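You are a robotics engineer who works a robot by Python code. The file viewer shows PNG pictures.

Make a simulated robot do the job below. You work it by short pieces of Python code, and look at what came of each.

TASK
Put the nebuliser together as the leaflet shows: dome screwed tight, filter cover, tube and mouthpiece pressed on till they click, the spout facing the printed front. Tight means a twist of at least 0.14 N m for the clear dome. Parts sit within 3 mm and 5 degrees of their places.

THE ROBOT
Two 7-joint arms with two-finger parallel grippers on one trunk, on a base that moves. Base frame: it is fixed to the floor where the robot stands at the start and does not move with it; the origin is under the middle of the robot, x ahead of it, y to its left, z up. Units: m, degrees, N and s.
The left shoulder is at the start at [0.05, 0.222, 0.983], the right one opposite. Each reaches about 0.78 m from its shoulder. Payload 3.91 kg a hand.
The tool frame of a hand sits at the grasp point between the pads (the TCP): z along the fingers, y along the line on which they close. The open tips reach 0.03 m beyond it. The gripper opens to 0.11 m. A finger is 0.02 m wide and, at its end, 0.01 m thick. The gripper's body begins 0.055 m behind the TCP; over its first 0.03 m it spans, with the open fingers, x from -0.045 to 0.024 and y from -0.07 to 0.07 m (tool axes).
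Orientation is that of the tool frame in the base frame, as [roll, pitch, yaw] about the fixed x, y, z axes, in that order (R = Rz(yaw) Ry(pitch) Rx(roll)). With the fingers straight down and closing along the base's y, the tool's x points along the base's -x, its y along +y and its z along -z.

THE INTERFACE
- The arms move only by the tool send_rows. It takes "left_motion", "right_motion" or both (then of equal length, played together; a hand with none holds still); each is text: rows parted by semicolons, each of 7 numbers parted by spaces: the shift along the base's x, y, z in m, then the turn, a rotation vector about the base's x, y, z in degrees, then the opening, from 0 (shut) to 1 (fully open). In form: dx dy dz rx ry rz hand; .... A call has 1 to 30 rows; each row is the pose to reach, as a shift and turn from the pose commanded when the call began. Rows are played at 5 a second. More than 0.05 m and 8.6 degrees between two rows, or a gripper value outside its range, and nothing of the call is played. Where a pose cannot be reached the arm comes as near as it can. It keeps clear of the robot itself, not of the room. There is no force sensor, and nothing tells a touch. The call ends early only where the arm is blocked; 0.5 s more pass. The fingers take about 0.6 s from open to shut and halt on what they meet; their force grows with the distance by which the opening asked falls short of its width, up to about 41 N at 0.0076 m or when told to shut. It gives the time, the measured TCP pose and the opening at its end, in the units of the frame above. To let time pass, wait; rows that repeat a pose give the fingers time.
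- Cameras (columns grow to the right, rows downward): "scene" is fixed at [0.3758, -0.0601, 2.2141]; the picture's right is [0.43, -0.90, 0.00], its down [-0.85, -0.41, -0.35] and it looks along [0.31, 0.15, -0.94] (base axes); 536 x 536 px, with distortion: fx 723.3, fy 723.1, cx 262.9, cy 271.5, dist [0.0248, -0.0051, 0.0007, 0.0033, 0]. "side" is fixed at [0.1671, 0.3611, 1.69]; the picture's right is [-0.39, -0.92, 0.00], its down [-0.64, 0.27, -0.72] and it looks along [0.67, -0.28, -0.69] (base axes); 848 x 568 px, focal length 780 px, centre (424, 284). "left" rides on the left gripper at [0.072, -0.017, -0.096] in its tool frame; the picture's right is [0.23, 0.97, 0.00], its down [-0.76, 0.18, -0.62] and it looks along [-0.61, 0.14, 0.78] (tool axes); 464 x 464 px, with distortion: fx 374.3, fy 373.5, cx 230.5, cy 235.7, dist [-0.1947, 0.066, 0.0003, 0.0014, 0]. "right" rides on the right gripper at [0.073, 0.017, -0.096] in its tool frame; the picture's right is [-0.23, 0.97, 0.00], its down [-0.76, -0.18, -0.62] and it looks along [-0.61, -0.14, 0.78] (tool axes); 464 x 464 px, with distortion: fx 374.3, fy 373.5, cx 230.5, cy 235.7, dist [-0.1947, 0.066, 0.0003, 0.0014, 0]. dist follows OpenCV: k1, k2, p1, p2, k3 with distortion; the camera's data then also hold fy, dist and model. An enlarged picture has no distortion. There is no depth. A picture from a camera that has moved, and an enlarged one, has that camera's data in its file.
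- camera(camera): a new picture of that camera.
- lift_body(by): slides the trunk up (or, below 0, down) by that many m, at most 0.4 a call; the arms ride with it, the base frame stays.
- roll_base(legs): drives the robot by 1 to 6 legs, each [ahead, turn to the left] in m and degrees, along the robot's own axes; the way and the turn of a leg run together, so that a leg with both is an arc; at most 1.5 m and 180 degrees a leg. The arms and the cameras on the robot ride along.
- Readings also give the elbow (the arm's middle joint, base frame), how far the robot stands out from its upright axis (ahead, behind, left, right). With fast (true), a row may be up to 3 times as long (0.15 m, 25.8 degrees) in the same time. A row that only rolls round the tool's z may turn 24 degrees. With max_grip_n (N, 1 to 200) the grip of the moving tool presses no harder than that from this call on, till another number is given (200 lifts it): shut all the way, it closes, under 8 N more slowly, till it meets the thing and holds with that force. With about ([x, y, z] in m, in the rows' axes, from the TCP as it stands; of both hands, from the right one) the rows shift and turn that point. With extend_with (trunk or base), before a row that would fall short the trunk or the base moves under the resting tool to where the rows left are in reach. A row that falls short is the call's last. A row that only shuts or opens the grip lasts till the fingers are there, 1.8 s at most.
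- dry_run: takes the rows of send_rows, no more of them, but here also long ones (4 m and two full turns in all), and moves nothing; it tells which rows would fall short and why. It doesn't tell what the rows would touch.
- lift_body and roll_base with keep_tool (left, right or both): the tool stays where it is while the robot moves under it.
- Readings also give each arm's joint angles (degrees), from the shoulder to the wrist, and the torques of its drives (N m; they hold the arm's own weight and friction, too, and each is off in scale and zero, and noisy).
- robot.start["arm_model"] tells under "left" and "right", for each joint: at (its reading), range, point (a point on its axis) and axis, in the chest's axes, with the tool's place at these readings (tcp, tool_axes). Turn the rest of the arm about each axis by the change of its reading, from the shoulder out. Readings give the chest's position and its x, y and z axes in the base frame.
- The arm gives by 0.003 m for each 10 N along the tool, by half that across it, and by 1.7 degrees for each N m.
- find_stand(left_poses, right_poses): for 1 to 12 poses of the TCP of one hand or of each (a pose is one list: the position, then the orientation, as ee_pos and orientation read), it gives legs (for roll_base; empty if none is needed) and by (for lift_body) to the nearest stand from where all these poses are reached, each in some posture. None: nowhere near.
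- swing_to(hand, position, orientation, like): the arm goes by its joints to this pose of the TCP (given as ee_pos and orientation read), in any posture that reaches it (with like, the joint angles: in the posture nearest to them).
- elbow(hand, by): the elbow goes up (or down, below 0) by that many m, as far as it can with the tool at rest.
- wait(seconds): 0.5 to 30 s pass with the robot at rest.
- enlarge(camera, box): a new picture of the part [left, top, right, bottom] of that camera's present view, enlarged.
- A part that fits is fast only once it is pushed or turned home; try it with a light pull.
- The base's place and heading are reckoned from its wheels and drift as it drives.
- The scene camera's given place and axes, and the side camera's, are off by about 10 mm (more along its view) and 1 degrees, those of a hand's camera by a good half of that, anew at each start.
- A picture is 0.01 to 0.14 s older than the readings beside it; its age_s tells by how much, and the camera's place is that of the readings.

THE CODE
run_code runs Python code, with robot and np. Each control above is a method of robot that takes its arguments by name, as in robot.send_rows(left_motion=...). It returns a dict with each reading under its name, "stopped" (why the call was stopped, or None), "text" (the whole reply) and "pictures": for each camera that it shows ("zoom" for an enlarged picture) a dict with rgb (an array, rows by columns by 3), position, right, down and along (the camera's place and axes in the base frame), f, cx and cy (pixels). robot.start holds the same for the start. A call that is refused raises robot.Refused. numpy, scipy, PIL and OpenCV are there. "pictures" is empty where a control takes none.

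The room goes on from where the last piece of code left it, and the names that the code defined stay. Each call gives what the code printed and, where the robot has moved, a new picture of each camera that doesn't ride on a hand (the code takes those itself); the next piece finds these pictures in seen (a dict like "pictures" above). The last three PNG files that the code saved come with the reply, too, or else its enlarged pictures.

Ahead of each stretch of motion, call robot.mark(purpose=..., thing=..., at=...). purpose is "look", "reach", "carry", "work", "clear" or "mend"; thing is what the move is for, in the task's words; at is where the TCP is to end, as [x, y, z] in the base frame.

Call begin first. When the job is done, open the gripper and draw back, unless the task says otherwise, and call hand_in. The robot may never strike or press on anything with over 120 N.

Request:
begin()

```text
The code runs in /workdir/runs/start0.
clock: 0.0
left_ee_pos: [0.4007, 0.1819, 0.9813]
left_orientation: [-179.9, 0.0, -180.0]
left_grip_width: 0.1101
left_joint angles: [103.6, 42.3, -70.8, 101.5, 107.1, -115.2, 64.8]
left_joint torques: [11.26, -1.95, 3.75, -1.96, -0.02, -0.23, -0.1]
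left_elbow: [0.2769, 0.4071, 1.0435]
right_ee_pos: [0.3839, -0.124, 0.9892]
right_orientation: [-179.9, 0.0, 179.9]
right_grip_width: 0.1097
right_joint angles: [103.6, 32.8, -68.4, 101.8, -71.2, 115.2, -104.6]
right_joint torques: [11.83, -0.26, 4.6, -1.36, -0.01, 0.06, -0.04]
right_elbow: [0.3021, -0.3685, 1.0505]
trunk travel left (down, up): [-0.225, 0.257]
robot x, y, heading: [-0.0001, -0.0017, -0.2]
stands out: [0.447, 0.293, 0.478, 0.436]
chest position: [0.0008, 0.0006, 0.9831]
chest axes: [[1.0, 0.0, 0.0], [0.0, 1.0, 0.0], [0.0, 0.0, 1.0]]
at 0 s; pictures: scene, side
```

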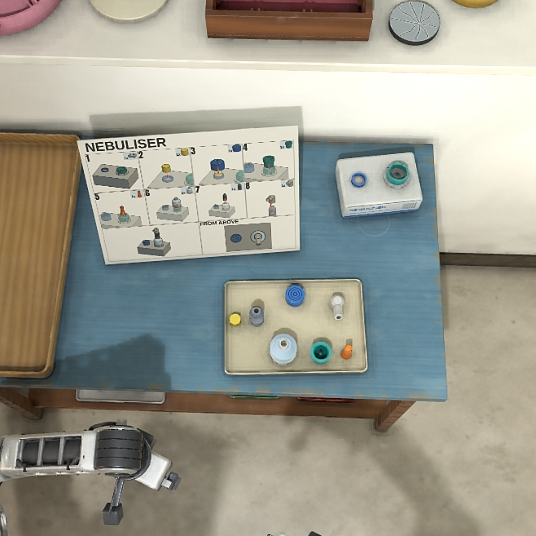

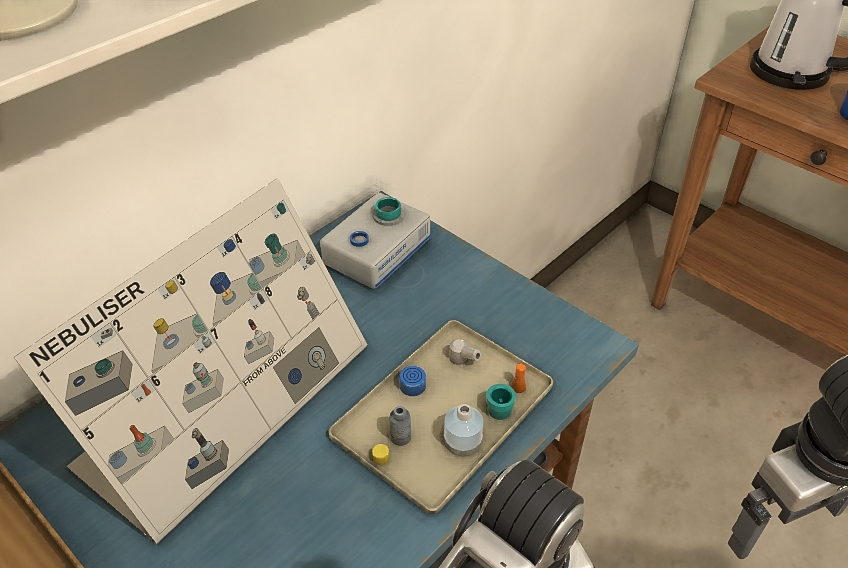

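```python
from PIL import Image
import cv2, json
def sv(p,name): Image.fromarray(p['rgb']).save(name)
print(robot.start.keys())
print(robot.start['arm_model'])
r=robot.enlarge(camera='scene',box=[70,120,190,240]); sv(r['pictures']['zoom'],'a.png')
r=robot.enlarge(camera='scene',box=[190,115,310,235]); sv(r['pictures']['zoom'],'b.png')
r=robot.enlarge(camera='scene',box=[120,160,290,270]); sv(r['pictures']['zoom'],'c.png')
print({k:v for k,v in r['pictures']['zoom'].items() if k!='rgb'})
```

```text
dict_keys(['stopped', 'text', 'clock', 'left_ee_pos', 'left_orientation', 'left_grip_width', 'left_joint angles', 'left_joint torques', 'left_elbow', 'right_ee_pos', 'right_orientation', 'right_grip_width', 'right_joint angles', 'right_joint torques', 'right_elbow', 'trunk travel left (down, up)', 'robot x, y, heading', 'stands out', 'chest position', 'chest axes', 'pictures', 'arm_model'])
{'left': {'at': [103.63, 42.25, -70.77, 101.49, 107.06, -115.17, 64.85], 'range': [[-66.0, 170.0], [-23.0, 147.0], [-147.0, 147.0], [2.0, 144.0], [-164.0, 164.0], [-115.0, 115.0], [-172.0, 172.0]], 'point': [[0.05, 0.1578, 0.0], [0.05, 0.2222, 0.0], [0.1142, 0.2823, 0.0156], [0.2749, 0.4084, 0.0613], [0.3266, 0.3433, 0.1058], [0.4021, 0.1829, 0.1892], [0.402, 0.1829, 0.1342]], 'axis': [[0.0, -1.0, 0.0], [-0.2357, 0.0, 0.9718], [-0.7194, -0.6724, -0.1744], [0.4377, -0.2438, -0.8654], [-0.3853, 0.8188, -0.4256], [-0.905, -0.4253, 0.001], [0.0008, 0.0007, 1.0]], 'slides': [False, False, False, False, False, False, False], 'tcp': [0.4019, 0.1828, -0.0008], 'tool_axes': [[-1.0, -0.0004, 0.0008], [-0.0004, 1.0, -0.0007], [-0.0008, -0.0007, -1.0]]}, 'right': {'at': [103.61, 32.79, -68.43, 101.8, -71.24, 115.16, -104.55], 'range': [[-66.0, 170.0], [-23.0, 147.0], [-147.0, 147.0], [2.0, 144.0], [-164.0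, 164.0], [-115.0, 115.0], [-172.0, 172.0]], 'point': [[0.05, -0.1578, 0.0], [0.05, -0.2222, 0.0], [0.1229, -0.2706, 0.0177], [0.3012, -0.3678, 0.0684], [0.3398, -0.2944, 0.1134], [0.3843, -0.1229, 0.1967], [0.3843, -0.1229, 0.1417]], 'axis': [[0.0, -1.0, 0.0], [0.2353, 0.0, -0.9719], [0.8171, -0.5416, 0.1978], [-0.4123, -0.309, 0.857], [0.2274, 0.8761, 0.4252], [-0.968, 0.2511, 0.0002], [-0.0002, 0.0001, -1.0]], 'slides': [False, False, False, False, False, False, False], 'tcp': [0.3843, -0.1229, 0.0067], 'tool_axes': [[-1.0, -0.0001, 0.0002], [-0.0001, 1.0, 0.0001], [-0.0002, 0.0001, -1.0]]}}
{'position': array([ 0.3758, -0.0601,  2.2141]), 'right': array([ 0.4323, -0.9017,  0.    ]), 'down': array([-0.8452, -0.4053, -0.3484]), 'along': array([ 0.3141,  0.1506, -0.9374]), 'f': 2279.8, 'cx': 450.6, 'cy': 446.0, 'age_s': 0.045}
at 0 s; pictures: a.png, b.png, c.png
```

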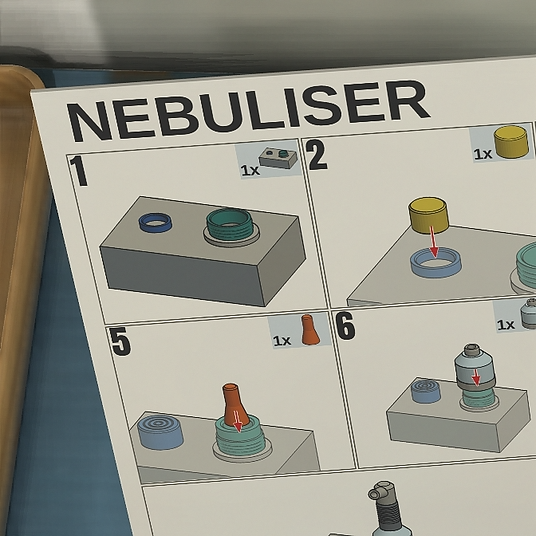

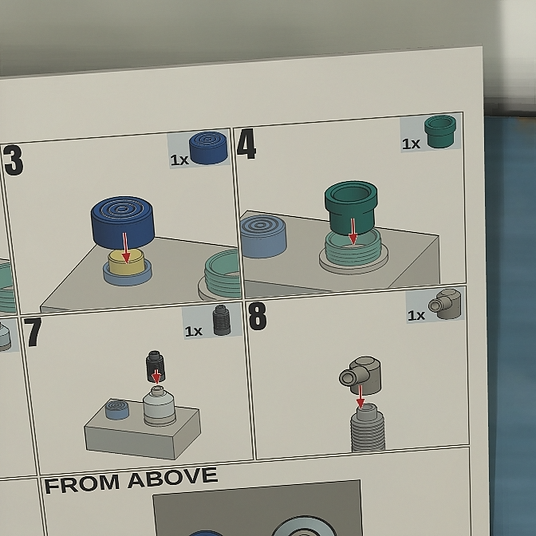

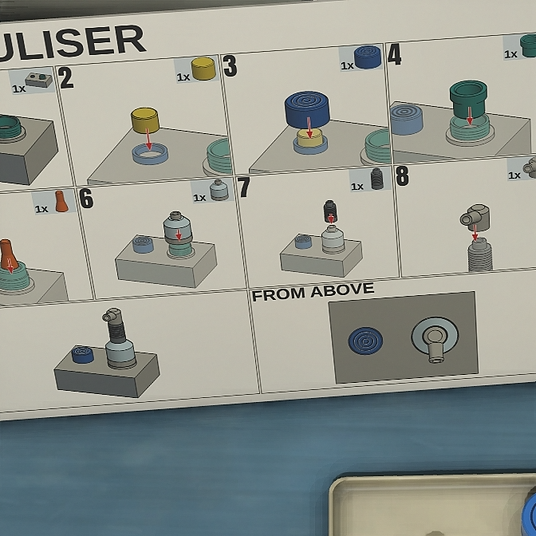

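```python
Z={}
def zoom(cam,box,name,key=None):
    r=robot.enlarge(camera=cam,box=box); p=r['pictures']['zoom']; sv(p,name); Z[key or name]=p
    return p
zoom('side',[310,175,450,295],'a.png','side_base')
zoom('side',[350,370,490,490],'b.png','side_trayL')
zoom('side',[420,320,560,440],'c.png','side_trayR')
for k,p in Z.items(): print(k,p['rgb'].shape,{k:v for k,v in p.items() if k!='rgb'})
```

```text
side_base (568, 848, 3) {'position': array([0.1671, 0.3611, 1.69  ]), 'right': array([-0.3853, -0.9228,  0.    ]), 'down': array([-0.6383,  0.2665, -0.7222]), 'along': array([ 0.6664, -0.2782, -0.6917]), 'f': 3693.3, 'cx': 632.3, 'cy': 515.9, 'age_s': 0.035}
side_trayL (568, 848, 3) {'position': array([0.1671, 0.3611, 1.69  ]), 'right': array([-0.3853, -0.9228,  0.    ]), 'down': array([-0.6383,  0.2665, -0.7222]), 'along': array([ 0.6664, -0.2782, -0.6917]), 'f': 3693.3, 'cx': 442.9, 'cy': -407.1, 'age_s': 0.035}
side_trayR (568, 848, 3) {'position': array([0.1671, 0.3611, 1.69  ]), 'right': array([-0.3853, -0.9228,  0.    ]), 'down': array([-0.6383,  0.2665, -0.7222]), 'along': array([ 0.6664, -0.2782, -0.6917]), 'f': 3693.3, 'cx': 111.6, 'cy': -170.4, 'age_s': 0.035}
at 0 s; pictures: a.png, b.png, c.png
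```

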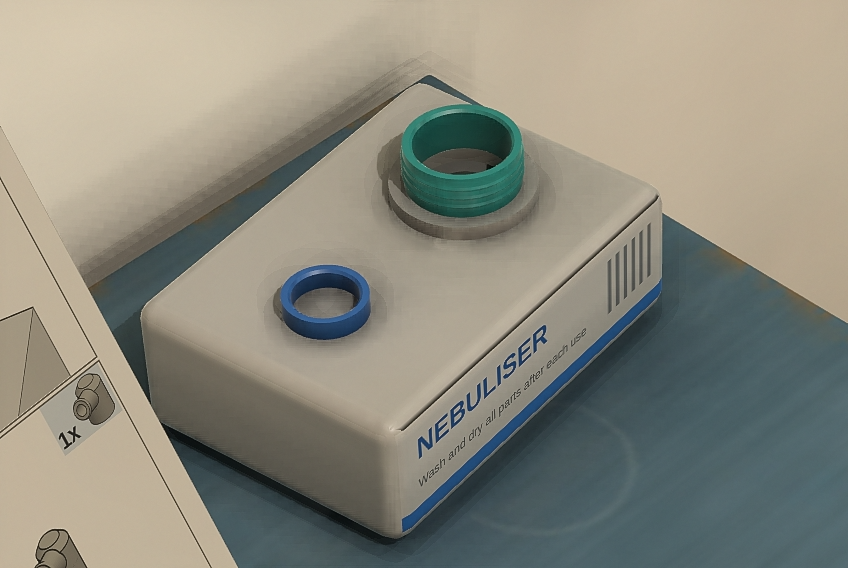

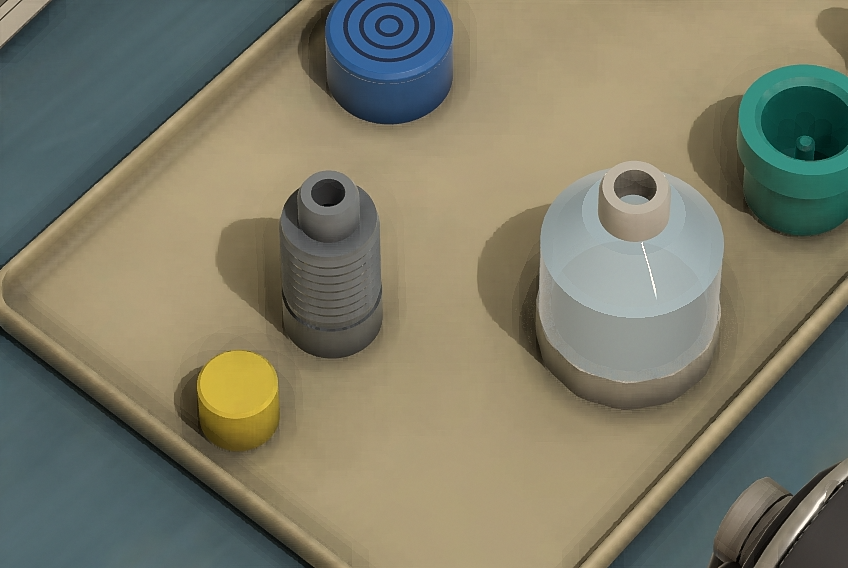

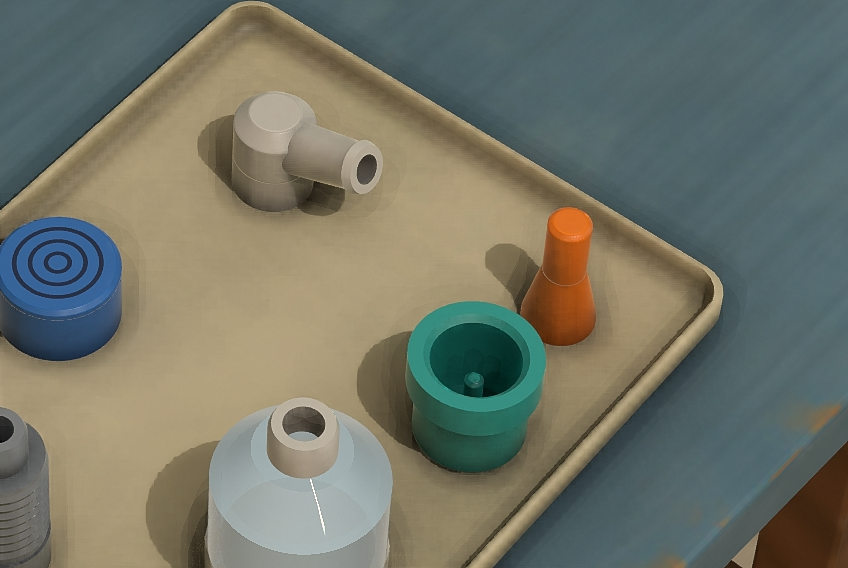

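```python
zoom('scene',[330,135,430,235],'a.png','sc_base')
zoom('scene',[218,275,318,375],'b.png','sc_trayL')
zoom('scene',[275,275,375,375],'c.png','sc_trayR')
for k,p in Z.items(): print(k,p['rgb'].shape,{k:v for k,v in p.items() if k!='rgb'})
```

```text
side_base (568, 848, 3) {'position': array([0.1671, 0.3611, 1.69  ]), 'right': array([-0.3853, -0.9228,  0.    ]), 'down': array([-0.6383,  0.2665, -0.7222]), 'along': array([ 0.6664, -0.2782, -0.6917]), 'f': 3693.3, 'cx': 632.3, 'cy': 515.9, 'age_s': 0.035}
side_trayL (568, 848, 3) {'position': array([0.1671, 0.3611, 1.69  ]), 'right': array([-0.3853, -0.9228,  0.    ]), 'down': array([-0.6383,  0.2665, -0.7222]), 'along': array([ 0.6664, -0.2782, -0.6917]), 'f': 3693.3, 'cx': 442.9, 'cy': -407.1, 'age_s': 0.035}
side_trayR (568, 848, 3) {'position': array([0.1671, 0.3611, 1.69  ]), 'right': array([-0.3853, -0.9228,  0.    ]), 'down': array([-0.6383,  0.2665, -0.7222]), 'along': array([ 0.6664, -0.2782, -0.6917]), 'f': 3693.3, 'cx': 111.6, 'cy': -170.4, 'age_s': 0.035}
sc_base (536, 536, 3) {'position': array([ 0.3758, -0.0601,  2.2141]), 'right': array([ 0.4323, -0.9017,  0.    ]), 'down': array([-0.8452, -0.4053, -0.3484]), 'along': array([ 0.3141,  0.1506, -0.9374]), 'f': 3880.7, 'cx': -358.2, 'cy': 731.3, 'age_s': 0.045}
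sc_trayL (536, 536, 3) {'position': array([ 0.3758, -0.0601,  2.2141]), 'right': array([ 0.4323, -0.9017,  0.    ]), 'down': array([-0.8452, -0.4053, -0.3484]), 'along': array([ 0.3141,  0.1506, -0.9374]), 'f': 3877.5, 'cx': 240.6, 'cy': -18.9, 'age_s': 0.045}
sc_trayR (536, 536, 3) {'position': array([ 0.3758, -0.0601,  2.2141]), 'right': array([ 0.4323, -0.9017,  0.    ]), 'down': array([-0.8452, -0.4053, -0.3484]), 'along': array([ 0.3141,  0.1506, -0.9374]), 'f': 3880.7, 'cx': -64.5, 'cy': -18.9, 'age_s': 0.045}
at 0 s; pictures: a.png, b.png, c.png
```

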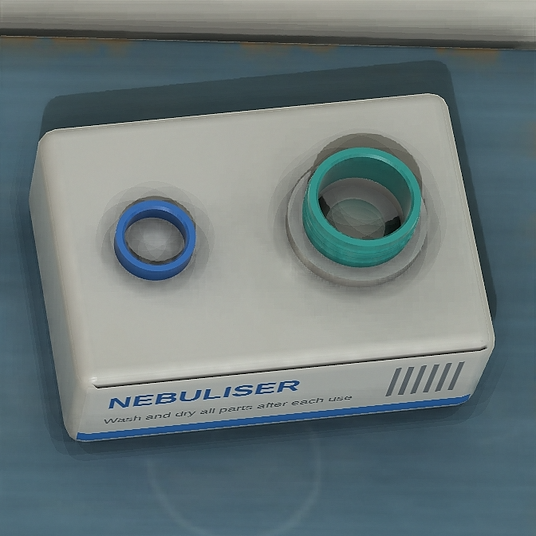

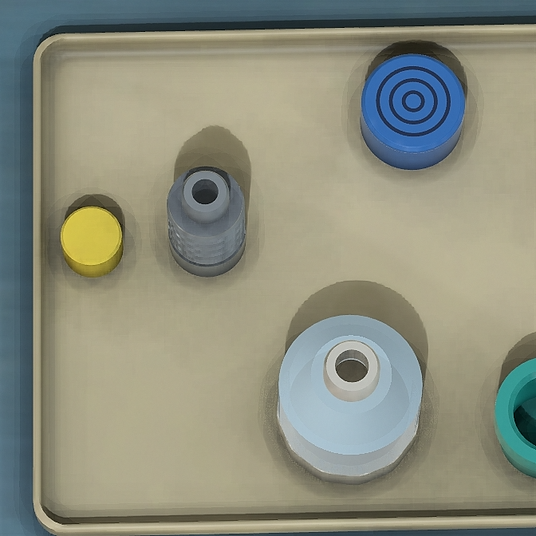

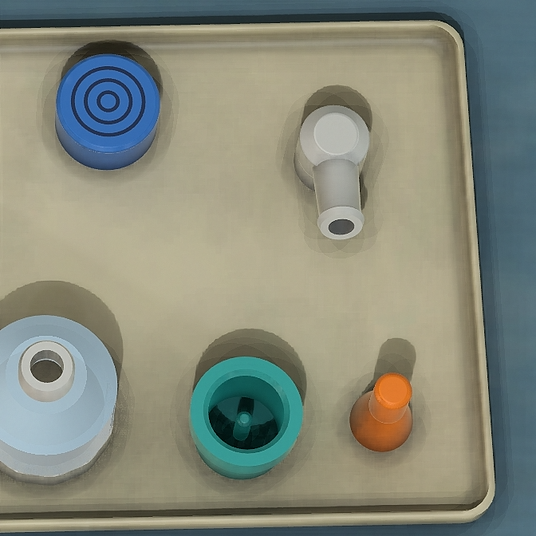

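```python
np.set_printoptions(precision=4,suppress=True,linewidth=160)
def ray(p,u,v):
    d=np.array(p['along'])+np.array(p['right'])*(u-p['cx'])/p['f']+np.array(p['down'])*(v-p['cy'])/p['f']
    return np.array(p['position']),d/np.linalg.norm(d)
def tri(*rs):
    A=np.zeros((3,3));b=np.zeros(3)
    for o,d in rs:
        M=np.eye(3)-np.outer(d,d);A+=M;b+=M@o
    x=np.linalg.solve(A,b)
    return x,[np.linalg.norm(np.cross(x-o,d)) for o,d in rs]
def onz(p,u,v,z):
    o,d=ray(p,u,v);return o+d*(z-o[2])/d[2]
def proj(p,X):
    X=np.array(X)-np.array(p['position'])
    w=X@np.array(p['along'])
    return np.stack([p['cx']+p['f']*(X@np.array(p['right']))/w,p['cy']+p['f']*(X@np.array(p['down']))/w],-1)
pts={
'ring_blue':(('sc_base',155,233),('side_base',325,291)),
'ring_green':(('sc_base',364,193),('side_base',462,144)),
'filter':(('sc_trayL',91.5,235),('side_trayL',238,384)),
'tube':(('sc_trayL',205,191),('side_trayL',328,191)),
'dome':(('sc_trayL',352,365),('side_trayL',635,185)),
'cover':(('sc_trayL',413,101),('side_trayL',389,26)),
'cover2':(('sc_trayR',108,101),('side_trayR',58,262)),
'cup':(('sc_trayR',247,410),('side_trayR',476,357)),
'cupcenter':(('sc_trayR',244,419),('side_trayR',474,379)),
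'nozzle':(('sc_trayR',393,389),('side_trayR',570,223)),
'mouth':(('sc_trayR',336,132),('side_trayR',274,112)),
'spout':(('sc_trayR',341,227),('side_trayR',366,169)),
'N':(('sc_base',108,409),('side_base',419,457)),
'bl':(('sc_base',78,440),('side_base',403,530)),
'br':(('sc_base',467,403),('side_base',660,293)),
'tl':(('sc_base',96,386),('side_base',401,431)),
'tr':(('sc_base',485,349),('side_base',658,197)),
}
P={}
for k,v in pts.items():
    x,e=tri(*[ray(Z[a],u,w) for a,u,w in v]);P[k]=x;print(k,x,np.round(e,4))
S=robot.start['pictures']
def und(p,u,v):
    if 'dist' in p:
        K=np.array([[p['f'],0,p['cx']],[0,p['fy'],p['cy']],[0,0,1]])
        q=cv2.undistortPoints(np.array([[[u,v]]],float),K,np.array(p['dist']))[0,0]
        return p['cx']+p['f']*q[0],p['cy']+p['f']*q[1]
    return u,v
def ray2(p,u,v): return ray(p,*und(p,u,v))
print('table corner',tri(ray2(S['scene'],447,400),ray2(S['side'],639,343)))
print('table corner far',tri(ray2(S['scene'],433,144),ray2(S['side'],381,191)))
print('leaflet top right',tri(ray2(S['scene'],298,125),ray2(S['side'],278,179)))
print('leaflet top left',tri(ray2(S['scene'],77,140),ray2(S['side'],14,355)))
print('leaflet bot right',tri(ray2(S['scene'],299,250),ray2(S['side'],368,346)))
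print('leaflet bot left',tri(ray2(S['scene'],105,265),ray2(S['side'],157,543)))
```

```text
ring_blue [1.1147 0.0738 0.8506] [0.0082 0.0082]
ring_green [1.16   0.0053 0.8624] [0.008 0.008]
filter [0.7365 0.1785 0.8056] [0.0077 0.0077]
tube [0.7591 0.1413 0.8482] [0.0078 0.0078]
dome [0.7212 0.0638 0.8571] [0.0083 0.0083]
cover [0.8369 0.0912 0.8098] [0.0084 0.0084]
cover2 [0.8368 0.0912 0.8103] [0.0083 0.0083]
cup [ 0.7475 -0.0064  0.8201] [0.0088 0.0088]
cupcenter [ 0.7466 -0.0063  0.8105] [0.0091 0.0091]
nozzle [ 0.7755 -0.0517  0.8297] [0.009 0.009]
mouth [0.8609 0.0074 0.8177] [0.0087 0.0087]
spout [ 0.8276 -0.0091  0.8182] [0.0091 0.0091]
N [1.0507 0.0631 0.822 ] [0.0088 0.0088]
bl [1.047  0.0713 0.7933] [0.0092 0.0092]
br [ 1.1329 -0.0634  0.7896] [0.0102 0.0102]
tl [1.0502 0.0696 0.8372] [0.0084 0.0084]
tr [ 1.1322 -0.0614  0.837 ] [0.0095 0.0095]
table corner (array([ 0.7778, -0.2668,  0.7844]), [np.float64(0.012034482213578487), np.float64(0.012034482213578442)])
table corner far (array([ 1.3076, -0.035 ,  0.7779]), [np.float64(0.009718736539701895), np.float64(0.009718736539701846)])
leaflet top right (array([1.0673, 0.2018, 1.0365]), [np.float64(0.005742944395534895), np.float64(0.005742944395534917)])
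leaflet top left (array([0.8546, 0.5542, 1.0449]), [np.float64(0.0036931474085314833), np.float64(0.003693147408531574)])
leaflet bot right (array([0.9363, 0.1265, 0.7872]), [np.float64(0.007096492330446608), np.float64(0.007096492330446717)])
leaflet bot left (array([0.723 , 0.4768, 0.8003]), [np.float64(0.005665291303689131), np.float64(0.005665291303689285)])
at 0 s; pictures: none, as the robot has not moved
```

```python
def pose(p,yaw=24,z=None):
    return [float(p[0]),float(p[1]),float(p[2] if z is None else z),180,0,float((180+yaw+180)%360-180)]
poses=[pose(P['filter']),pose(P['cover']),pose(P['nozzle']),pose(P['dome']),pose(P['ring_blue']),pose(P['ring_green']),pose(P['ring_green'],z=1.04)]
for kw in [dict(right_poses=poses),dict(left_poses=poses),dict(right_poses=poses[4:]),dict(left_poses=poses[4:]),dict(right_poses=poses[:4])]:
    try:
        r=robot.find_stand(**kw);print(list(kw),r['text'])
    except Exception as e: print(e)
print(onz(S['side'],658,305,0),onz(S['side'],650,203,0),onz(S['side'],560,480,0))
for uv in [(381,430),(36,417),(440,266),(535,268)]:
    print(uv,onz(S['scene'],*und(S['scene'],*uv),0))
for uv in [(447,400),(0,384),(433,144),(200,390)]:
    print(uv,onz(S['scene'],*und(S['scene'],*uv),0.785))
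zoom('scene',[0,336,200,536],'a.png');zoom('scene',[250,336,450,536],'b.png');zoom('side',[430,330,848,568],'c.png')
```

```text
['right_poses'] legs: [[0.0, -26.6], [0.5031, 0.0], [0.0, 116.6]]
by: 0.2
['left_poses'] legs: [[0.0, -28.3], [1.1074, 0.0], [0.0, 43.3]]
by: 0.0
['right_poses'] legs: [[0.0, -18.4], [0.4743, 0.0], [0.0, 108.4]]
by: 0.1
['left_poses'] legs: [[0.0, -28.3], [1.1074, 0.0], [0.0, 28.3]]
by: 0.0
['right_poses'] legs: [[0.0, 26.6], [0.3354, 0.0], [0.0, -11.6]]
by: 0.0
[ 1.4354 -0.9406 -0.    ] [ 1.869  -1.2094  0.    ] [ 1.0167 -0.3591  0.    ]
(381, 430) [ 0.8121 -0.2446  0.    ]
(36, 417) [0.3951 0.7137 0.    ]
(440, 266) [ 1.3848 -0.217   0.    ]
(535, 268) [ 1.511  -0.4961  0.    ]
(447, 400) [ 0.7678 -0.2737  0.785 ]
(0, 384) [0.413  0.5386 0.785 ]
(433, 144) [ 1.2955 -0.0425  0.785 ]
(200, 390) [0.5742 0.1737 0.785 ]
at 0 s; pictures: scene, side, a.png, b.png, c.png
```

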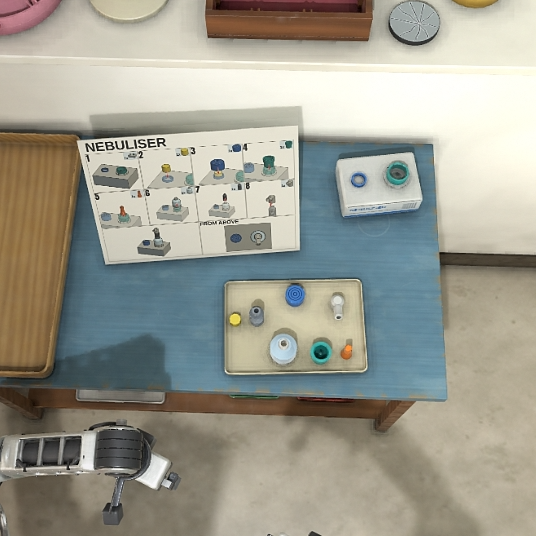

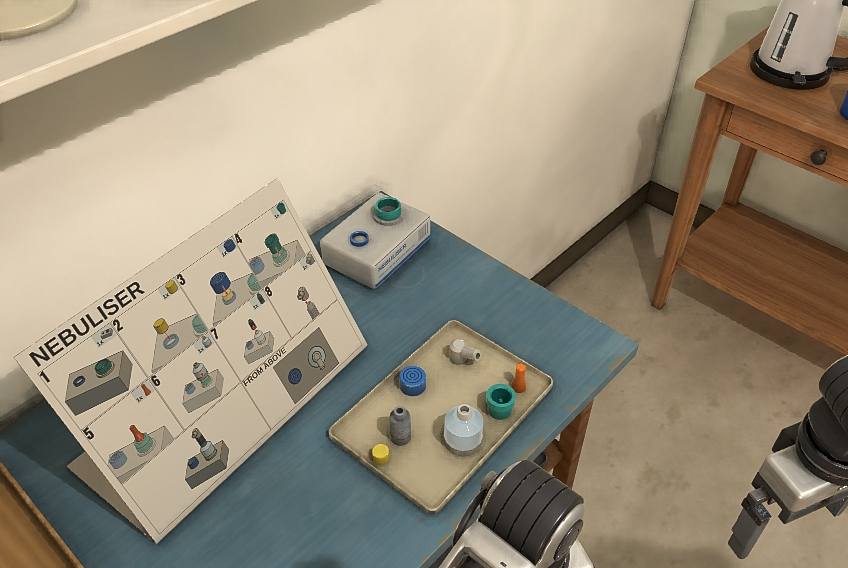

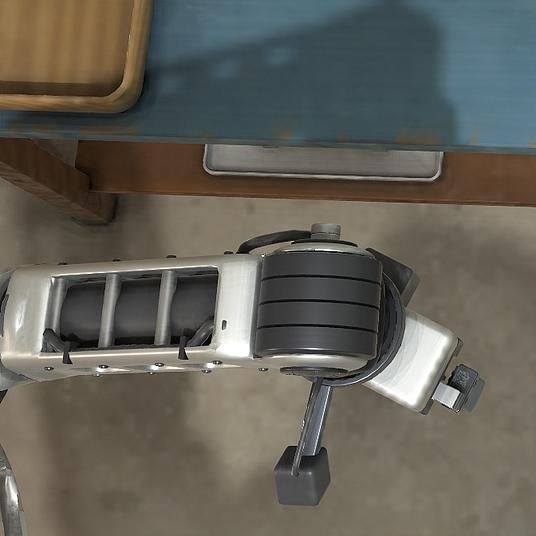

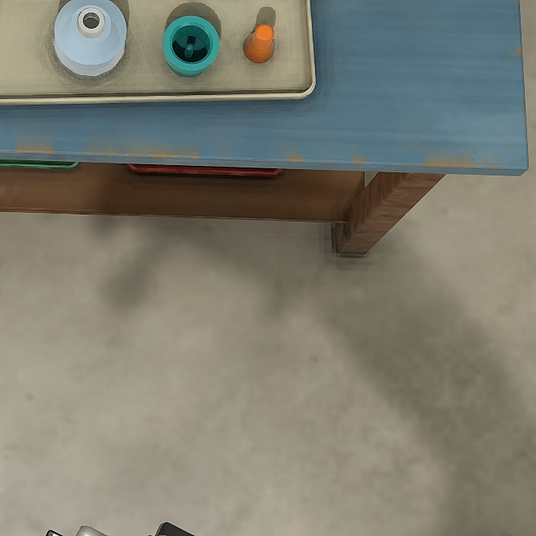

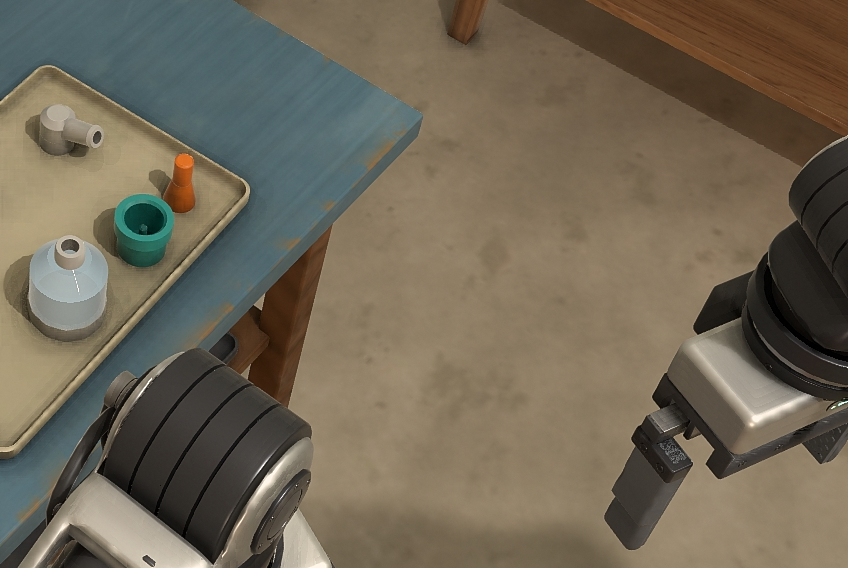

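```python
from scipy.spatial.transform import Rotation as Rot
from scipy.optimize import least_squares
AM=robot.start['arm_model']
def fk(side,q,full=False):
    m=AM[side];R=np.eye(3);t=np.zeros(3);pts=[]
    for i in range(7):
        a=np.array(m['axis'][i]);a=a/np.linalg.norm(a);p=np.array(m['point'][i])
        pts.append(R@p+t)
        Ri=Rot.from_rotvec(a*np.radians(q[i]-m['at'][i])).as_matrix()
        t=R@(p-Ri@p)+t;R=R@Ri
    X=R@np.array(m['tcp'])+t;RR=R@np.array(m['tool_axes']).T
    return (X,RR,pts) if full else (X,RR)
def Rtool(yaw,tilt=0):
    # yaw: heading to which tool -x points; tilt: fingers lean towards that heading
    return Rot.from_euler('z',yaw,degrees=True).as_matrix()@Rot.from_euler('y',-tilt,degrees=True).as_matrix()@np.diag([-1.,1,-1])
def ik(side,X,R,q0=None,w=1e-4):
    m=AM[side];lo,hi=np.array(m['range']).T
    q0=np.clip(np.array(m['at'] if q0 is None else q0,float),lo+.5,hi-.5)
    def f(q):
        x,r=fk(side,q)
        return np.r_[(x-X)*10,Rot.from_matrix(r@R.T).as_rotvec(),(q-q0)*w]
    s=least_squares(f,q0,bounds=(lo,hi),max_nfev=60)
    return s.x,np.linalg.norm(s.fun[:3])/10,np.degrees(np.linalg.norm(s.fun[3:6]))
def Rz(a): return Rot.from_euler('z',a,degrees=True).as_matrix()
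C0=np.array([0.773,-0.270,0]);TH=23.6
def T2W(d,l): return C0+Rz(TH)@np.array([d,l,0])
def W2T(X): return (Rz(-TH)@(np.array(X)-C0))[:2]
for uv in [(40,135),(445,95),(492,345),(88,385)]:
    x=onz(Z['sc_base'],*uv,0.838);print(x,W2T(x))
for k in P: print(k,W2T(P[k]))
for (d,l,th) in [(0.15,-0.32,45),(0.15,-0.32,35),(0.18,-0.32,35),(0.12,-0.32,25),(0.18,-0.30,45)]:
    c=T2W(d,l);hd=TH+th;print('stand',c,hd)
    for sd,sg in (('left',1),('right',-1)):
        sh=c+Rz(hd)@np.array([0.05,0.222*sg,0])
        print(sd,{k:round(float(np.linalg.norm((P[k]-sh)[:2])),3) for k in ['filter','tube','dome','cover','cup','nozzle','mouth','ring_blue','ring_green','br']})
r=robot.find_stand(left_poses=[pose(P['filter'],90,0.83),pose(P['ring_blue'],60,0.88),pose(P['ring_green'],60,1.05),pose(P['nozzle'],90,0.85)],right_poses=[pose([1.16,-0.05,0.87],90)]);print(r['text'])
r=robot.find_stand(left_poses=[pose(P['filter'],90,0.83),pose(P['ring_blue'],60,0.88),pose(P['ring_green'],60,1.05),pose(P['nozzle'],90,0.85)],right_poses=[[1.16,-0.05,0.87,180,-40,-90]]);print(r['text'])
```

```text
[1.1361 0.1273 0.838 ] [0.4918 0.2187]
[ 1.2233 -0.0125  0.838 ] [0.5157 0.0556]
[ 1.1272 -0.0702  0.838 ] [0.4046 0.0413]
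[1.0427 0.0661 0.838 ] [0.3817 0.2   ]
ring_blue [0.4508 0.1782]
ring_green [0.4648 0.0974]
filter [0.1461 0.4256]
tube [0.1519 0.3825]
dome [0.0861 0.3266]
cover [0.2032 0.3054]
cover2 [0.203  0.3054]
cup [0.0821 0.2517]
cupcenter [0.0813 0.2522]
nozzle [0.0896 0.199 ]
mouth [0.1916 0.219 ]
spout [0.1544 0.2172]
N [0.3879 0.194 ]
bl [0.3877 0.203 ]
br [0.4125 0.0453]
tl [0.39   0.2003]
tr [0.4127 0.0474]
stand [ 1.0386 -0.5032  0.    ] 68.6
left {'filter': 0.566, 'tube': 0.525, 'dome': 0.458, 'cover': 0.467, 'cup': 0.383, 'nozzle': 0.332, 'mouth': 0.383, 'ring_blue': 0.522, 'ring_green': 0.491, 'br': 0.421}
right {'filter': 0.889, 'tube': 0.846, 'dome': 0.81, 'cover': 0.76, 'cup': 0.741, 'nozzle': 0.689, 'mouth': 0.678, 'ring_blue': 0.629, 'ring_green': 0.553, 'br': 0.492}
stand [ 1.0386 -0.5032  0.    ] 58.6
left {'filter': 0.541, 'tube': 0.5, 'dome': 0.437, 'cover': 0.438, 'cup': 0.362, 'nozzle': 0.31, 'mouth': 0.353, 'ring_blue': 0.482, 'ring_green': 0.451, 'br': 0.382}
right {'filter': 0.915, 'tube': 0.872, 'dome': 0.833, 'cover': 0.787, 'cup': 0.762, 'nozzle': 0.71, 'mouth': 0.704, 'ring_blue': 0.665, 'ring_green': 0.589, 'br': 0.527}
stand [ 1.0661 -0.4912  0.    ] 58.6
left {'filter': 0.538, 'tube': 0.495, 'dome': 0.436, 'cover': 0.429, 'cup': 0.361, 'nozzle': 0.309, 'mouth': 0.343, 'ring_blue': 0.459, 'ring_green': 0.425, 'br': 0.354}
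right {'filter': 0.921, 'tube': 0.878, 'dome': 0.842, 'cover': 0.792, 'cup': 0.772, 'nozzle': 0.72, 'mouth': 0.71, 'ring_blue': 0.659, 'ring_green': 0.582, 'br': 0.522}
stand [ 1.0111 -0.5152  0.    ] 48.6
left {'filter': 0.529, 'tube': 0.487, 'dome': 0.425, 'cover': 0.424, 'cup': 0.35, 'nozzle': 0.297, 'mouth': 0.339, 'ring_blue': 0.469, 'ring_green': 0.439, 'br': 0.37}
right {'filter': 0.933, 'tube': 0.889, 'dome': 0.845, 'cover': 0.807, 'cup': 0.772, 'nozzle': 0.719, 'mouth': 0.722, 'ring_blue': 0.705, 'ring_green': 0.632, 'br': 0.566}
stand [ 1.0581 -0.4728  0.    ] 68.6
left {'filter': 0.54, 'tube': 0.499, 'dome': 0.435, 'cover': 0.438, 'cup': 0.36, 'nozzle': 0.308, 'mouth': 0.353, 'ring_blue': 0.486, 'ring_green': 0.455, 'br': 0.386}
right {'filter': 0.877, 'tube': 0.834, 'dome': 0.801, 'cover': 0.746, 'cup': 0.733, 'nozzle': 0.682, 'mouth': 0.666, 'ring_blue': 0.605, 'ring_green': 0.527, 'br': 0.469}
legs: [[0.0, -21.8], [1.2117, 0.0], [0.0, 81.8]]
by: 0.2
legs: None
by: None
at 0 s; pictures: scene, side
```

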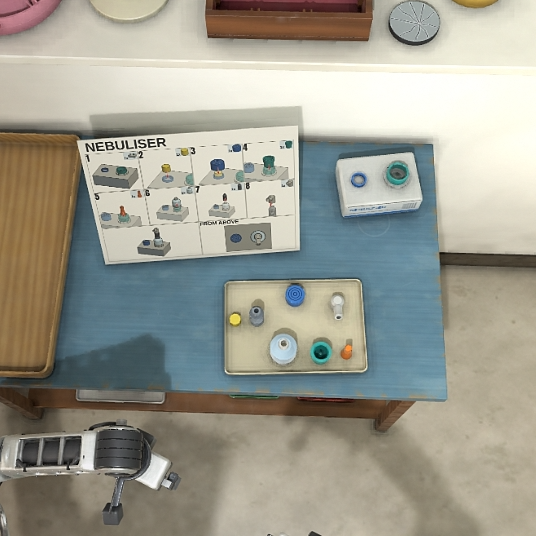

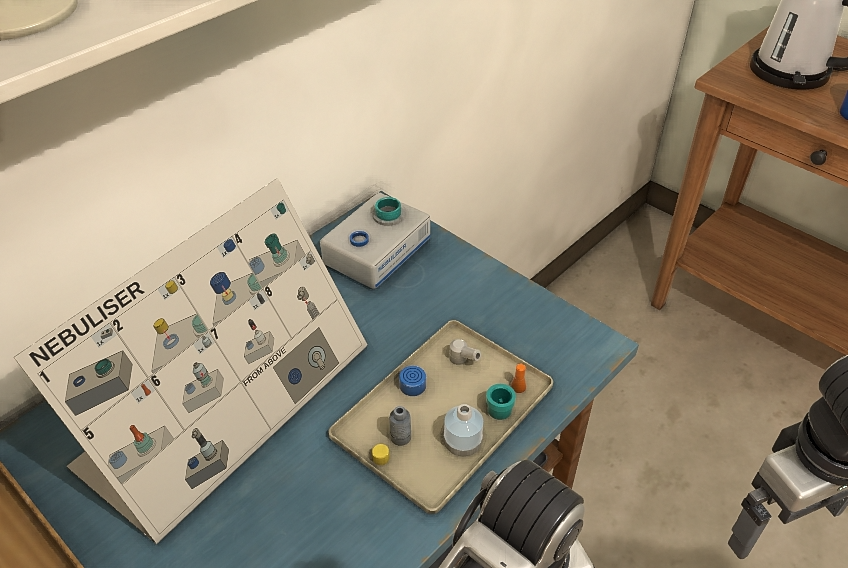

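```python
zoom('scene',[0,0,268,268],'a.png','sh1');zoom('scene',[268,0,536,268],'b.png','sh2');zoom('side',[0,0,424,284],'c.png','sh3')
def plane(p,a,b):
    o,d1=ray2(p,*a);o,d2=ray2(p,*b);n=np.cross(d1,d2);return o,n/np.linalg.norm(n)
def hit(r,pl):
    o,d=r;return o+d*((pl[0]-o)@pl[1])/(d@pl[1])
pl=plane(S['scene'],(0,57),(535,68))
for uv in [(0,77),(190,0)]:
    x=hit(ray2(S['side'],*uv),pl);print('shelf top edge',x,W2T(x))
for uv in [(658,305),(650,203),(535,290),(848,390)]:
    x=onz(S['side'],*uv,0);print(uv,x,W2T(x))
for z in (0.75,0.8,0.85):
  for uv in [(695,82),(848,135)]:
    x=onz(S['side'],*uv,z);print(uv,x,W2T(x))
```

```text
shelf top edge [0.8221 0.4567 1.3765] [0.336  0.6462]
shelf top edge [0.8899 0.2909 1.3844] [0.3317 0.4672]
(658, 305) [ 1.4354 -0.9406 -0.    ] [ 0.3385 -0.8797]
(650, 203) [ 1.869  -1.2094  0.    ] [ 0.6282 -1.2996]
(535, 290) [ 1.6376 -0.6264  0.    ] [ 0.6496 -0.6727]
(848, 390) [ 0.9595 -1.2297 -0.    ] [-0.2133 -0.9541]
(695, 82) [ 1.4667 -0.8824  0.75  ] [ 0.3905 -0.8389]
(848, 135) [ 1.1497 -1.0486  0.75  ] [ 0.0335 -0.8643]
(695, 82) [ 1.3976 -0.8162  0.8   ] [ 0.3536 -0.7506]
(848, 135) [ 1.0975 -0.9736  0.8   ] [ 0.0156 -0.7747]
(695, 82) [ 1.3284 -0.7501  0.85  ] [ 0.3168 -0.6623]
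(848, 135) [ 1.0452 -0.8986  0.85  ] [-0.0022 -0.685 ]
at 0 s; pictures: a.png, b.png, c.png
```

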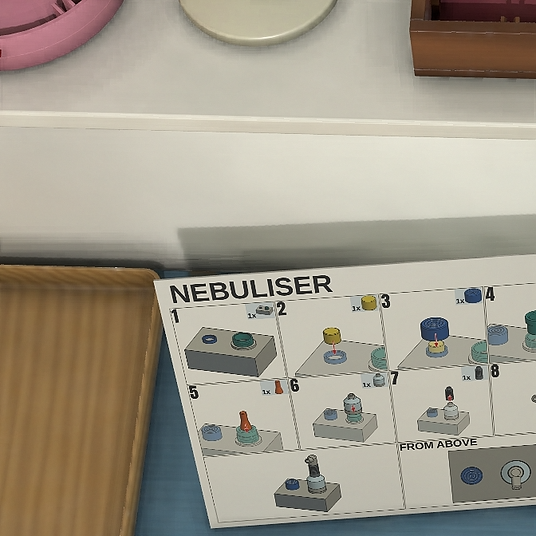

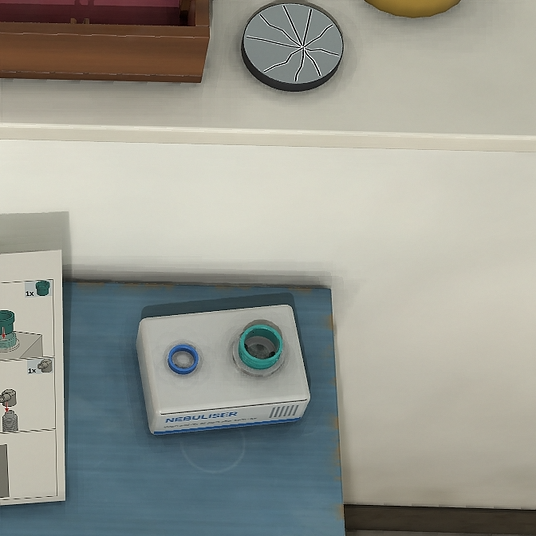

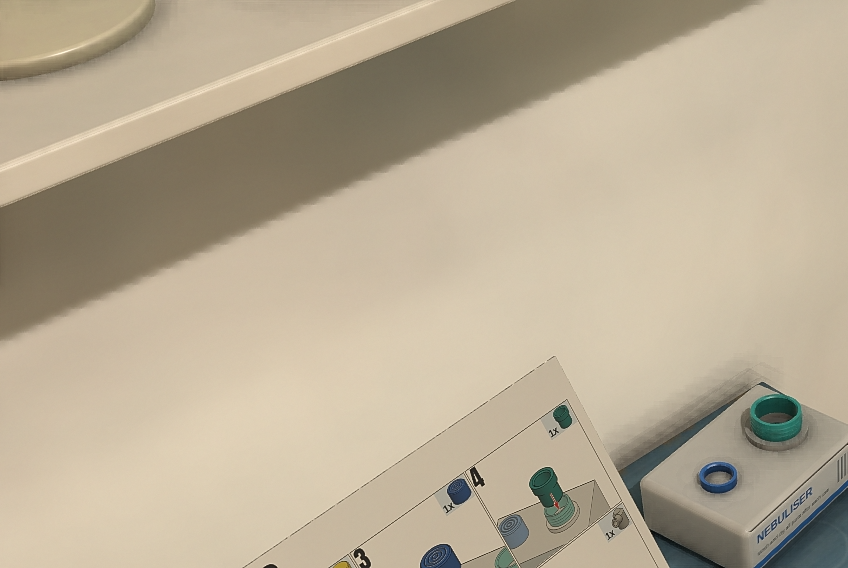

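```python
d,l,th=0.15,-0.32,35
cpos=T2W(d,l);chd=TH+th
def toChest(X,R,c,hd,cz):
    return Rz(-hd)@(np.array(X)-np.array([c[0],c[1],cz])),Rz(-hd)@R
def show(side,X,R,q0,cz,name=''):
    x,r=toChest(X,R,cpos,chd,cz)
    q,e,a=ik(side,x,r,q0)
    _,_,pts=fk(side,q,True)
    el=Rz(chd)@pts[3]+np.array([cpos[0],cpos[1],cz]);wr=Rz(chd)@pts[5]+np.array([cpos[0],cpos[1],cz])
    print(name,np.round(q),round(e,4),round(a,1),'elbow',W2T(el).round(3),el[2].round(3),'wrist',W2T(wr).round(3),wr[2].round(3))
    return q
cz=0.983+0.14
for q0 in ([30,10,-40,100,0,0,0],[30,10,-40,100,-70,60,-90],[30,10,-40,100,90,-40,-90],[30,10,-40,100,-90,40,90]):
  for hd,tl in ((100,65),(90,60),(80,60)):
    q=show('right',T2W(0.42,-0.07)+[0,0,0.93],Rtool(TH+hd,tl),q0,cz,f'tuck {hd} {tl}')
    q=show('right',T2W(0.42,0.035)+[0,0,0.86],Rtool(TH+hd,tl),q,cz,'   hold')
print()
q=AM['left']['at']
for k,z,yw in [('filter',0.82,114),('ring_blue',0.88,114),('ring_blue',0.88,60),('cover',0.82,114),('cup',0.83,114),('nozzle',0.84,114),('dome',0.85,114),('ring_green',0.9,114),('ring_green',1.05,114),('ring_green',1.05,33)]:
    X=P[k].copy();X[2]=z
    q=show('left',X,Rtool(yw),q,cz,k)
```

```text
tuck 100 65 [ 32.  31. -56. 128.  38. -50.  10.] 0.0 0.0 elbow [ 0.52  -0.499] 0.905 wrist [ 0.45 -0.24] 1.01
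   hold [ 35.  14. -63. 100.  36. -38.   2.] 0.0 0.0 elbow [ 0.495 -0.415] 0.889 wrist [ 0.45  -0.135] 0.94
tuck 90 60 [ 26.  21. -51. 131.  25. -67.  16.] 0.0 0.0 elbow [ 0.481 -0.472] 0.873 wrist [ 0.42  -0.235] 1.025
   hold [ 29.   7. -57. 103.  19. -52.  11.] 0.0 0.0 elbow [ 0.455 -0.402] 0.867 wrist [ 0.42 -0.13] 0.955
tuck 80 60 [ 16.  11. -48. 133.   9. -75.  15.] 0.0 0.0 elbow [ 0.421 -0.455] 0.844 wrist [ 0.391 -0.232] 1.025
   hold [ 20.  -0. -53. 104.   4. -57.  15.] 0.0 0.0 elbow [ 0.402 -0.395] 0.848 wrist [ 0.391 -0.127] 0.955
tuck 100 65 [  40.   34.  -64.  128. -144.   45. -162.] 0.0 0.0 elbow [ 0.546 -0.5  ] 0.932 wrist [ 0.45 -0.24] 1.01
   hold [  42.   16.  -70.  100. -146.   34. -168.] 0.0 0.0 elbow [ 0.518 -0.413] 0.91 wrist [ 0.45  -0.135] 0.94
tuck 90 60 [  43.   30.  -67.  131. -156.   59. -146.] 0.0 0.0 elbow [ 0.547 -0.476] 0.932 wrist [ 0.42  -0.235] 1.025
   hold [  43.   14.  -72.  103. -161.   47. -150.] 0.0 0.0 elbow [ 0.514 -0.399] 0.911 wrist [ 0.42 -0.13] 0.955
tuck 80 60 [  52.   29.  -78.  133. -164.   67. -127.] 0.0009 2.3 elbow [ 0.568 -0.451] 0.961 wrist [ 0.397 -0.23 ] 1.031
   hold [  68.   12.  -98.  103. -164.   52. -111.] 0.0015 5.1 elbow [ 0.566 -0.351] 1.01 wrist [ 0.399 -0.119] 0.97
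tuck 100 65 [  7.   3. -28. 128.  37. -74. -24.] 0.0 0.0 elbow [ 0.364 -0.448] 0.829 wrist [ 0.45 -0.24] 1.01
   hold [ 13.  -7. -34. 100.  34. -57. -32.] 0.0 0.0 elbow [ 0.359 -0.389] 0.84 wrist [ 0.45  -0.135] 0.94
tuck 90 60 [  3.  -5. -31. 131.  20. -80. -18.] 0.0 0.0 elbow [ 0.326 -0.424] 0.829 wrist [ 0.42  -0.235] 1.025
   hold [  9. -12. -35. 103.  16. -61. -22.] 0.0 0.0 elbow [ 0.325 -0.377] 0.841 wrist [ 0.42 -0.13] 0.955
tuck 80 60 [ -4. -12. -33. 133.   4. -78. -17.] 0.0 0.0 elbow [ 0.274 -0.414] 0.834 wrist [ 0.391 -0.232] 1.025
   hold [  2. -19. -34. 104.   0. -58. -17.] 0.0 0.0 elbow [ 0.281 -0.37 ] 0.846 wrist [ 0.391 -0.127] 0.955
tuck 100 65 [   7.    3.  -28.  128. -143.   74.  156.] 0.0 0.0 elbow [ 0.364 -0.448] 0.829 wrist [ 0.45 -0.24] 1.01
   hold [  13.   -7.  -34.  100. -146.   57.  148.] 0.0 0.0 elbow [ 0.359 -0.389] 0.84 wrist [ 0.45  -0.135] 0.94
tuck 90 60 [   2.   -8.  -29.  131. -161.   82.  159.] 0.0 0.0 elbow [ 0.311 -0.418] 0.83 wrist [ 0.42  -0.235] 1.025
   hold [  10.  -11.  -36.  103. -164.   60.  160.] 0.0 0.0 elbow [ 0.334 -0.38 ] 0.84 wrist [ 0.42 -0.13] 0.955
tuck 80 60 [   4.   -1.  -34.  132. -164.   77.  172.] 0.0021 5.5 elbow [ 0.342 -0.438] 0.828 wrist [ 0.411 -0.236] 1.022
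   hold [  13.   -6.  -40.  103. -164.   56.  172.] 0.0023 7.6 elbow [ 0.36  -0.392] 0.839 wrist [ 0.418 -0.132] 0.951

filter [ 71.  68. -86.  47.  94. -75.  34.] 0.0 0.0 elbow [0.01  0.181] 1.082 wrist [0.146 0.426] 1.01
ring_blue [ 82.  39. -88.  76.  85. -86.  93.] 0.0 0.0 elbow [0.163 0.17 ] 1.091 wrist [0.451 0.178] 1.07
ring_blue [ 83.  39. -89.  76.  85. -86.  39.] 0.0 0.0 elbow [0.163 0.17 ] 1.094 wrist [0.451 0.178] 1.07
cover [ 75.  78. -93.  87.  88. -72.  65.] 0.0 0.0 elbow [-0.036  0.171] 1.1 wrist [0.203 0.305] 1.01
cup [ 73. 102. -96. 108.  86. -67.  62.] 0.0 0.0 elbow [-0.141  0.108] 1.134 wrist [0.082 0.252] 1.02
nozzle [ 72. 106. -96. 121.  82. -68.  71.] 0.0 0.0 elbow [-0.155  0.093] 1.141 wrist [0.09  0.199] 1.03
dome [ 76.  95. -93.  89.  91. -73.  50.] 0.0 0.0 elbow [-0.111  0.133] 1.123 wrist [0.086 0.327] 1.04
ring_green [ 87.  35. -92.  87.  88. -86. 108.] 0.0 0.0 elbow [0.184 0.163] 1.109 wrist [0.465 0.097] 1.09
ring_green [ 101.   33.  -85.   83.   98. -102.  106.] 0.0 0.0 elbow [0.189 0.156] 1.176 wrist [0.465 0.097] 1.24
ring_green [ 100.   33.  -82.   83.   97. -104.   26.] 0.0 0.0 elbow [0.191 0.156] 1.17 wrist [0.465 0.097] 1.24
at 0 s; pictures: none, as the robot has not moved
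```

```python
for c,n in (('right','a.png'),('left','b.png')):
    r=robot.camera(camera=c);p=r['pictures'][c];sv(p,n);Z['start_'+c]=p
    print({k:v for k,v in p.items() if k!='rgb'})
print(r['text'])
```

```text
{'position': array([ 0.31  , -0.1076,  1.086 ]), 'right': array([0.2276, 0.9738, 0.0008]), 'down': array([ 0.762 , -0.1787,  0.6224]), 'along': array([ 0.6062, -0.141 , -0.7828]), 'f': 374.3, 'cx': 230.5, 'cy': 235.7, 'fy': 373.5, 'dist': array([-0.1947,  0.066 ,  0.0003,  0.0014,  0.    ]), 'model': 'radial', 'age_s': 0.025}
{'position': array([0.3295, 0.1669, 1.078 ]), 'right': array([-0.2286,  0.9736, -0.0007]), 'down': array([0.7614, 0.1792, 0.623 ]), 'along': array([ 0.6066,  0.1417, -0.7823]), 'f': 374.3, 'cx': 230.5, 'cy': 235.7, 'fy': 373.5, 'dist': array([-0.1947,  0.066 ,  0.0003,  0.0014,  0.    ]), 'model': 'radial', 'age_s': 0.022}
taken
at 0 s; pictures: a.png, b.png
```

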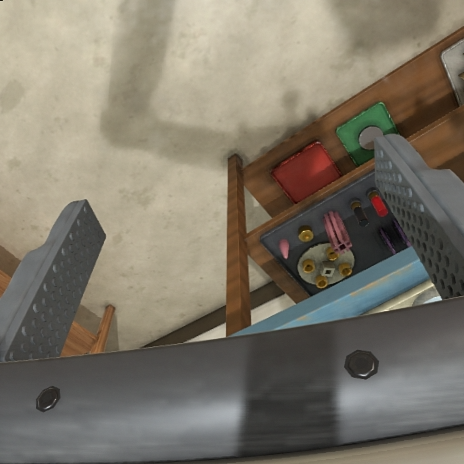

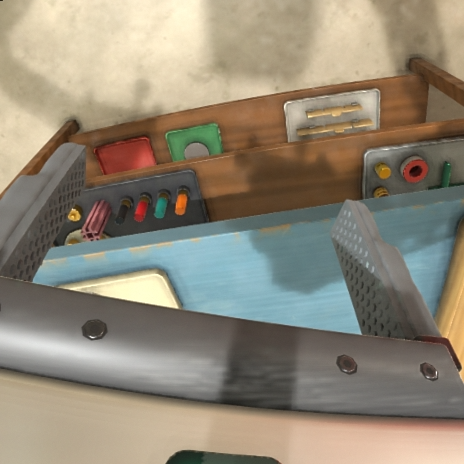

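```python
def eul(R): return [float(a) for a in Rot.from_matrix(R).as_euler('xyz',degrees=True)]
def Reul(e): return Rot.from_euler('xyz',e,degrees=True).as_matrix()
Xr=np.array([0.33,0.0,0.89]);Rr=Rtool(55,60)
q,e,a=ik('right',Xr-[0,0,1.123],Rr,[12,5,-40,130,20,-70,0]);print(q,e,a,fk('right',q,True)[2][3])
robot.mark(purpose='reach',thing='nebuliser base',at=[0.33,0.0,0.89])
r=robot.lift_body(by=0.14,keep_tool='both');print(r['text'])
r=robot.swing_to(hand='right',position=Xr.tolist(),orientation=eul(Rr),like=q.tolist());print(r['text'])
```

```text
[  0.1728  21.5002 -35.4975 138.0258  26.4618 -63.656   -5.1913] 8.330691428282915e-07 0.001092417339485423 [ 0.0672 -0.3205 -0.2811]
clock: 2.6
left_ee_pos: [0.4029, 0.1823, 0.9818]
left_orientation: [-179.9, 0.0, -180.0]
left_grip_width: 0.1101
left_joint angles: [88.7, 48.2, -78.6, 112.8, 93.3, -99.9, 64.8]
left_joint torques: [11.56, -0.69, 4.29, -0.7, 0.03, -0.33, -0.09]
left_elbow: [0.2613, 0.4313, 1.1187]
right_ee_pos: [0.384, -0.1226, 0.9892]
right_orientation: [-179.9, 0.0, 179.9]
right_grip_width: 0.1097
right_joint angles: [88.7, 38.3, -77.0, 113.8, -86.0, 101.5, -104.2]
right_joint torques: [12.14, 0.58, 5.4, -0.19, 0.07, 0.16, -0.01]
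right_elbow: [0.2958, -0.3897, 1.118]
trunk travel left (down, up): [-0.365, 0.117]
robot x, y, heading: [-0.0001, -0.0017, -0.2]
stands out: [0.447, 0.293, 0.495, 0.455]
chest position: [0.0002, -0.0003, 1.1207]
chest axes: [[1.0, 0.0, 0.0001], [0.0, 1.0, 0.0], [-0.0001, 0.0, 1.0]]
clock: 6.6
left_ee_pos: [0.4015, 0.1822, 0.9818]
left_orientation: [-179.9, 0.0, -180.0]
left_grip_width: 0.1101
left_joint angles: [88.6, 48.2, -78.6, 112.8, 93.3, -99.9, 64.8]
left_joint torques: [11.02, -0.94, 4.19, -0.71, -0.05, -0.2, -0.09]
left_elbow: [0.2647, 0.4288, 1.1193]
right_ee_pos: [0.3298, -0.0002, 0.89]
right_orientation: [179.3, 60.0, -125.3]
right_grip_width: 0.1097
right_joint angles: [26.6, 41.5, -62.4, 137.9, 19.5, -51.3, 28.1]
right_joint torques: [6.58, 1.85, 2.93, 4.41, -0.37, 0.81, -0.08]
right_elbow: [0.1617, -0.4064, 0.9175]
trunk travel left (down, up): [-0.365, 0.117]
robot x, y, heading: [-0.0001, -0.0017, -0.2]
stands out: [0.447, 0.293, 0.495, 0.475]
chest position: [0.0009, 0.0002, 1.1218]
chest axes: [[1.0, 0.0, 0.0], [0.0, 1.0, 0.0], [0.0, 0.0, 1.0]]
at 7 s; pictures: scene, side
```

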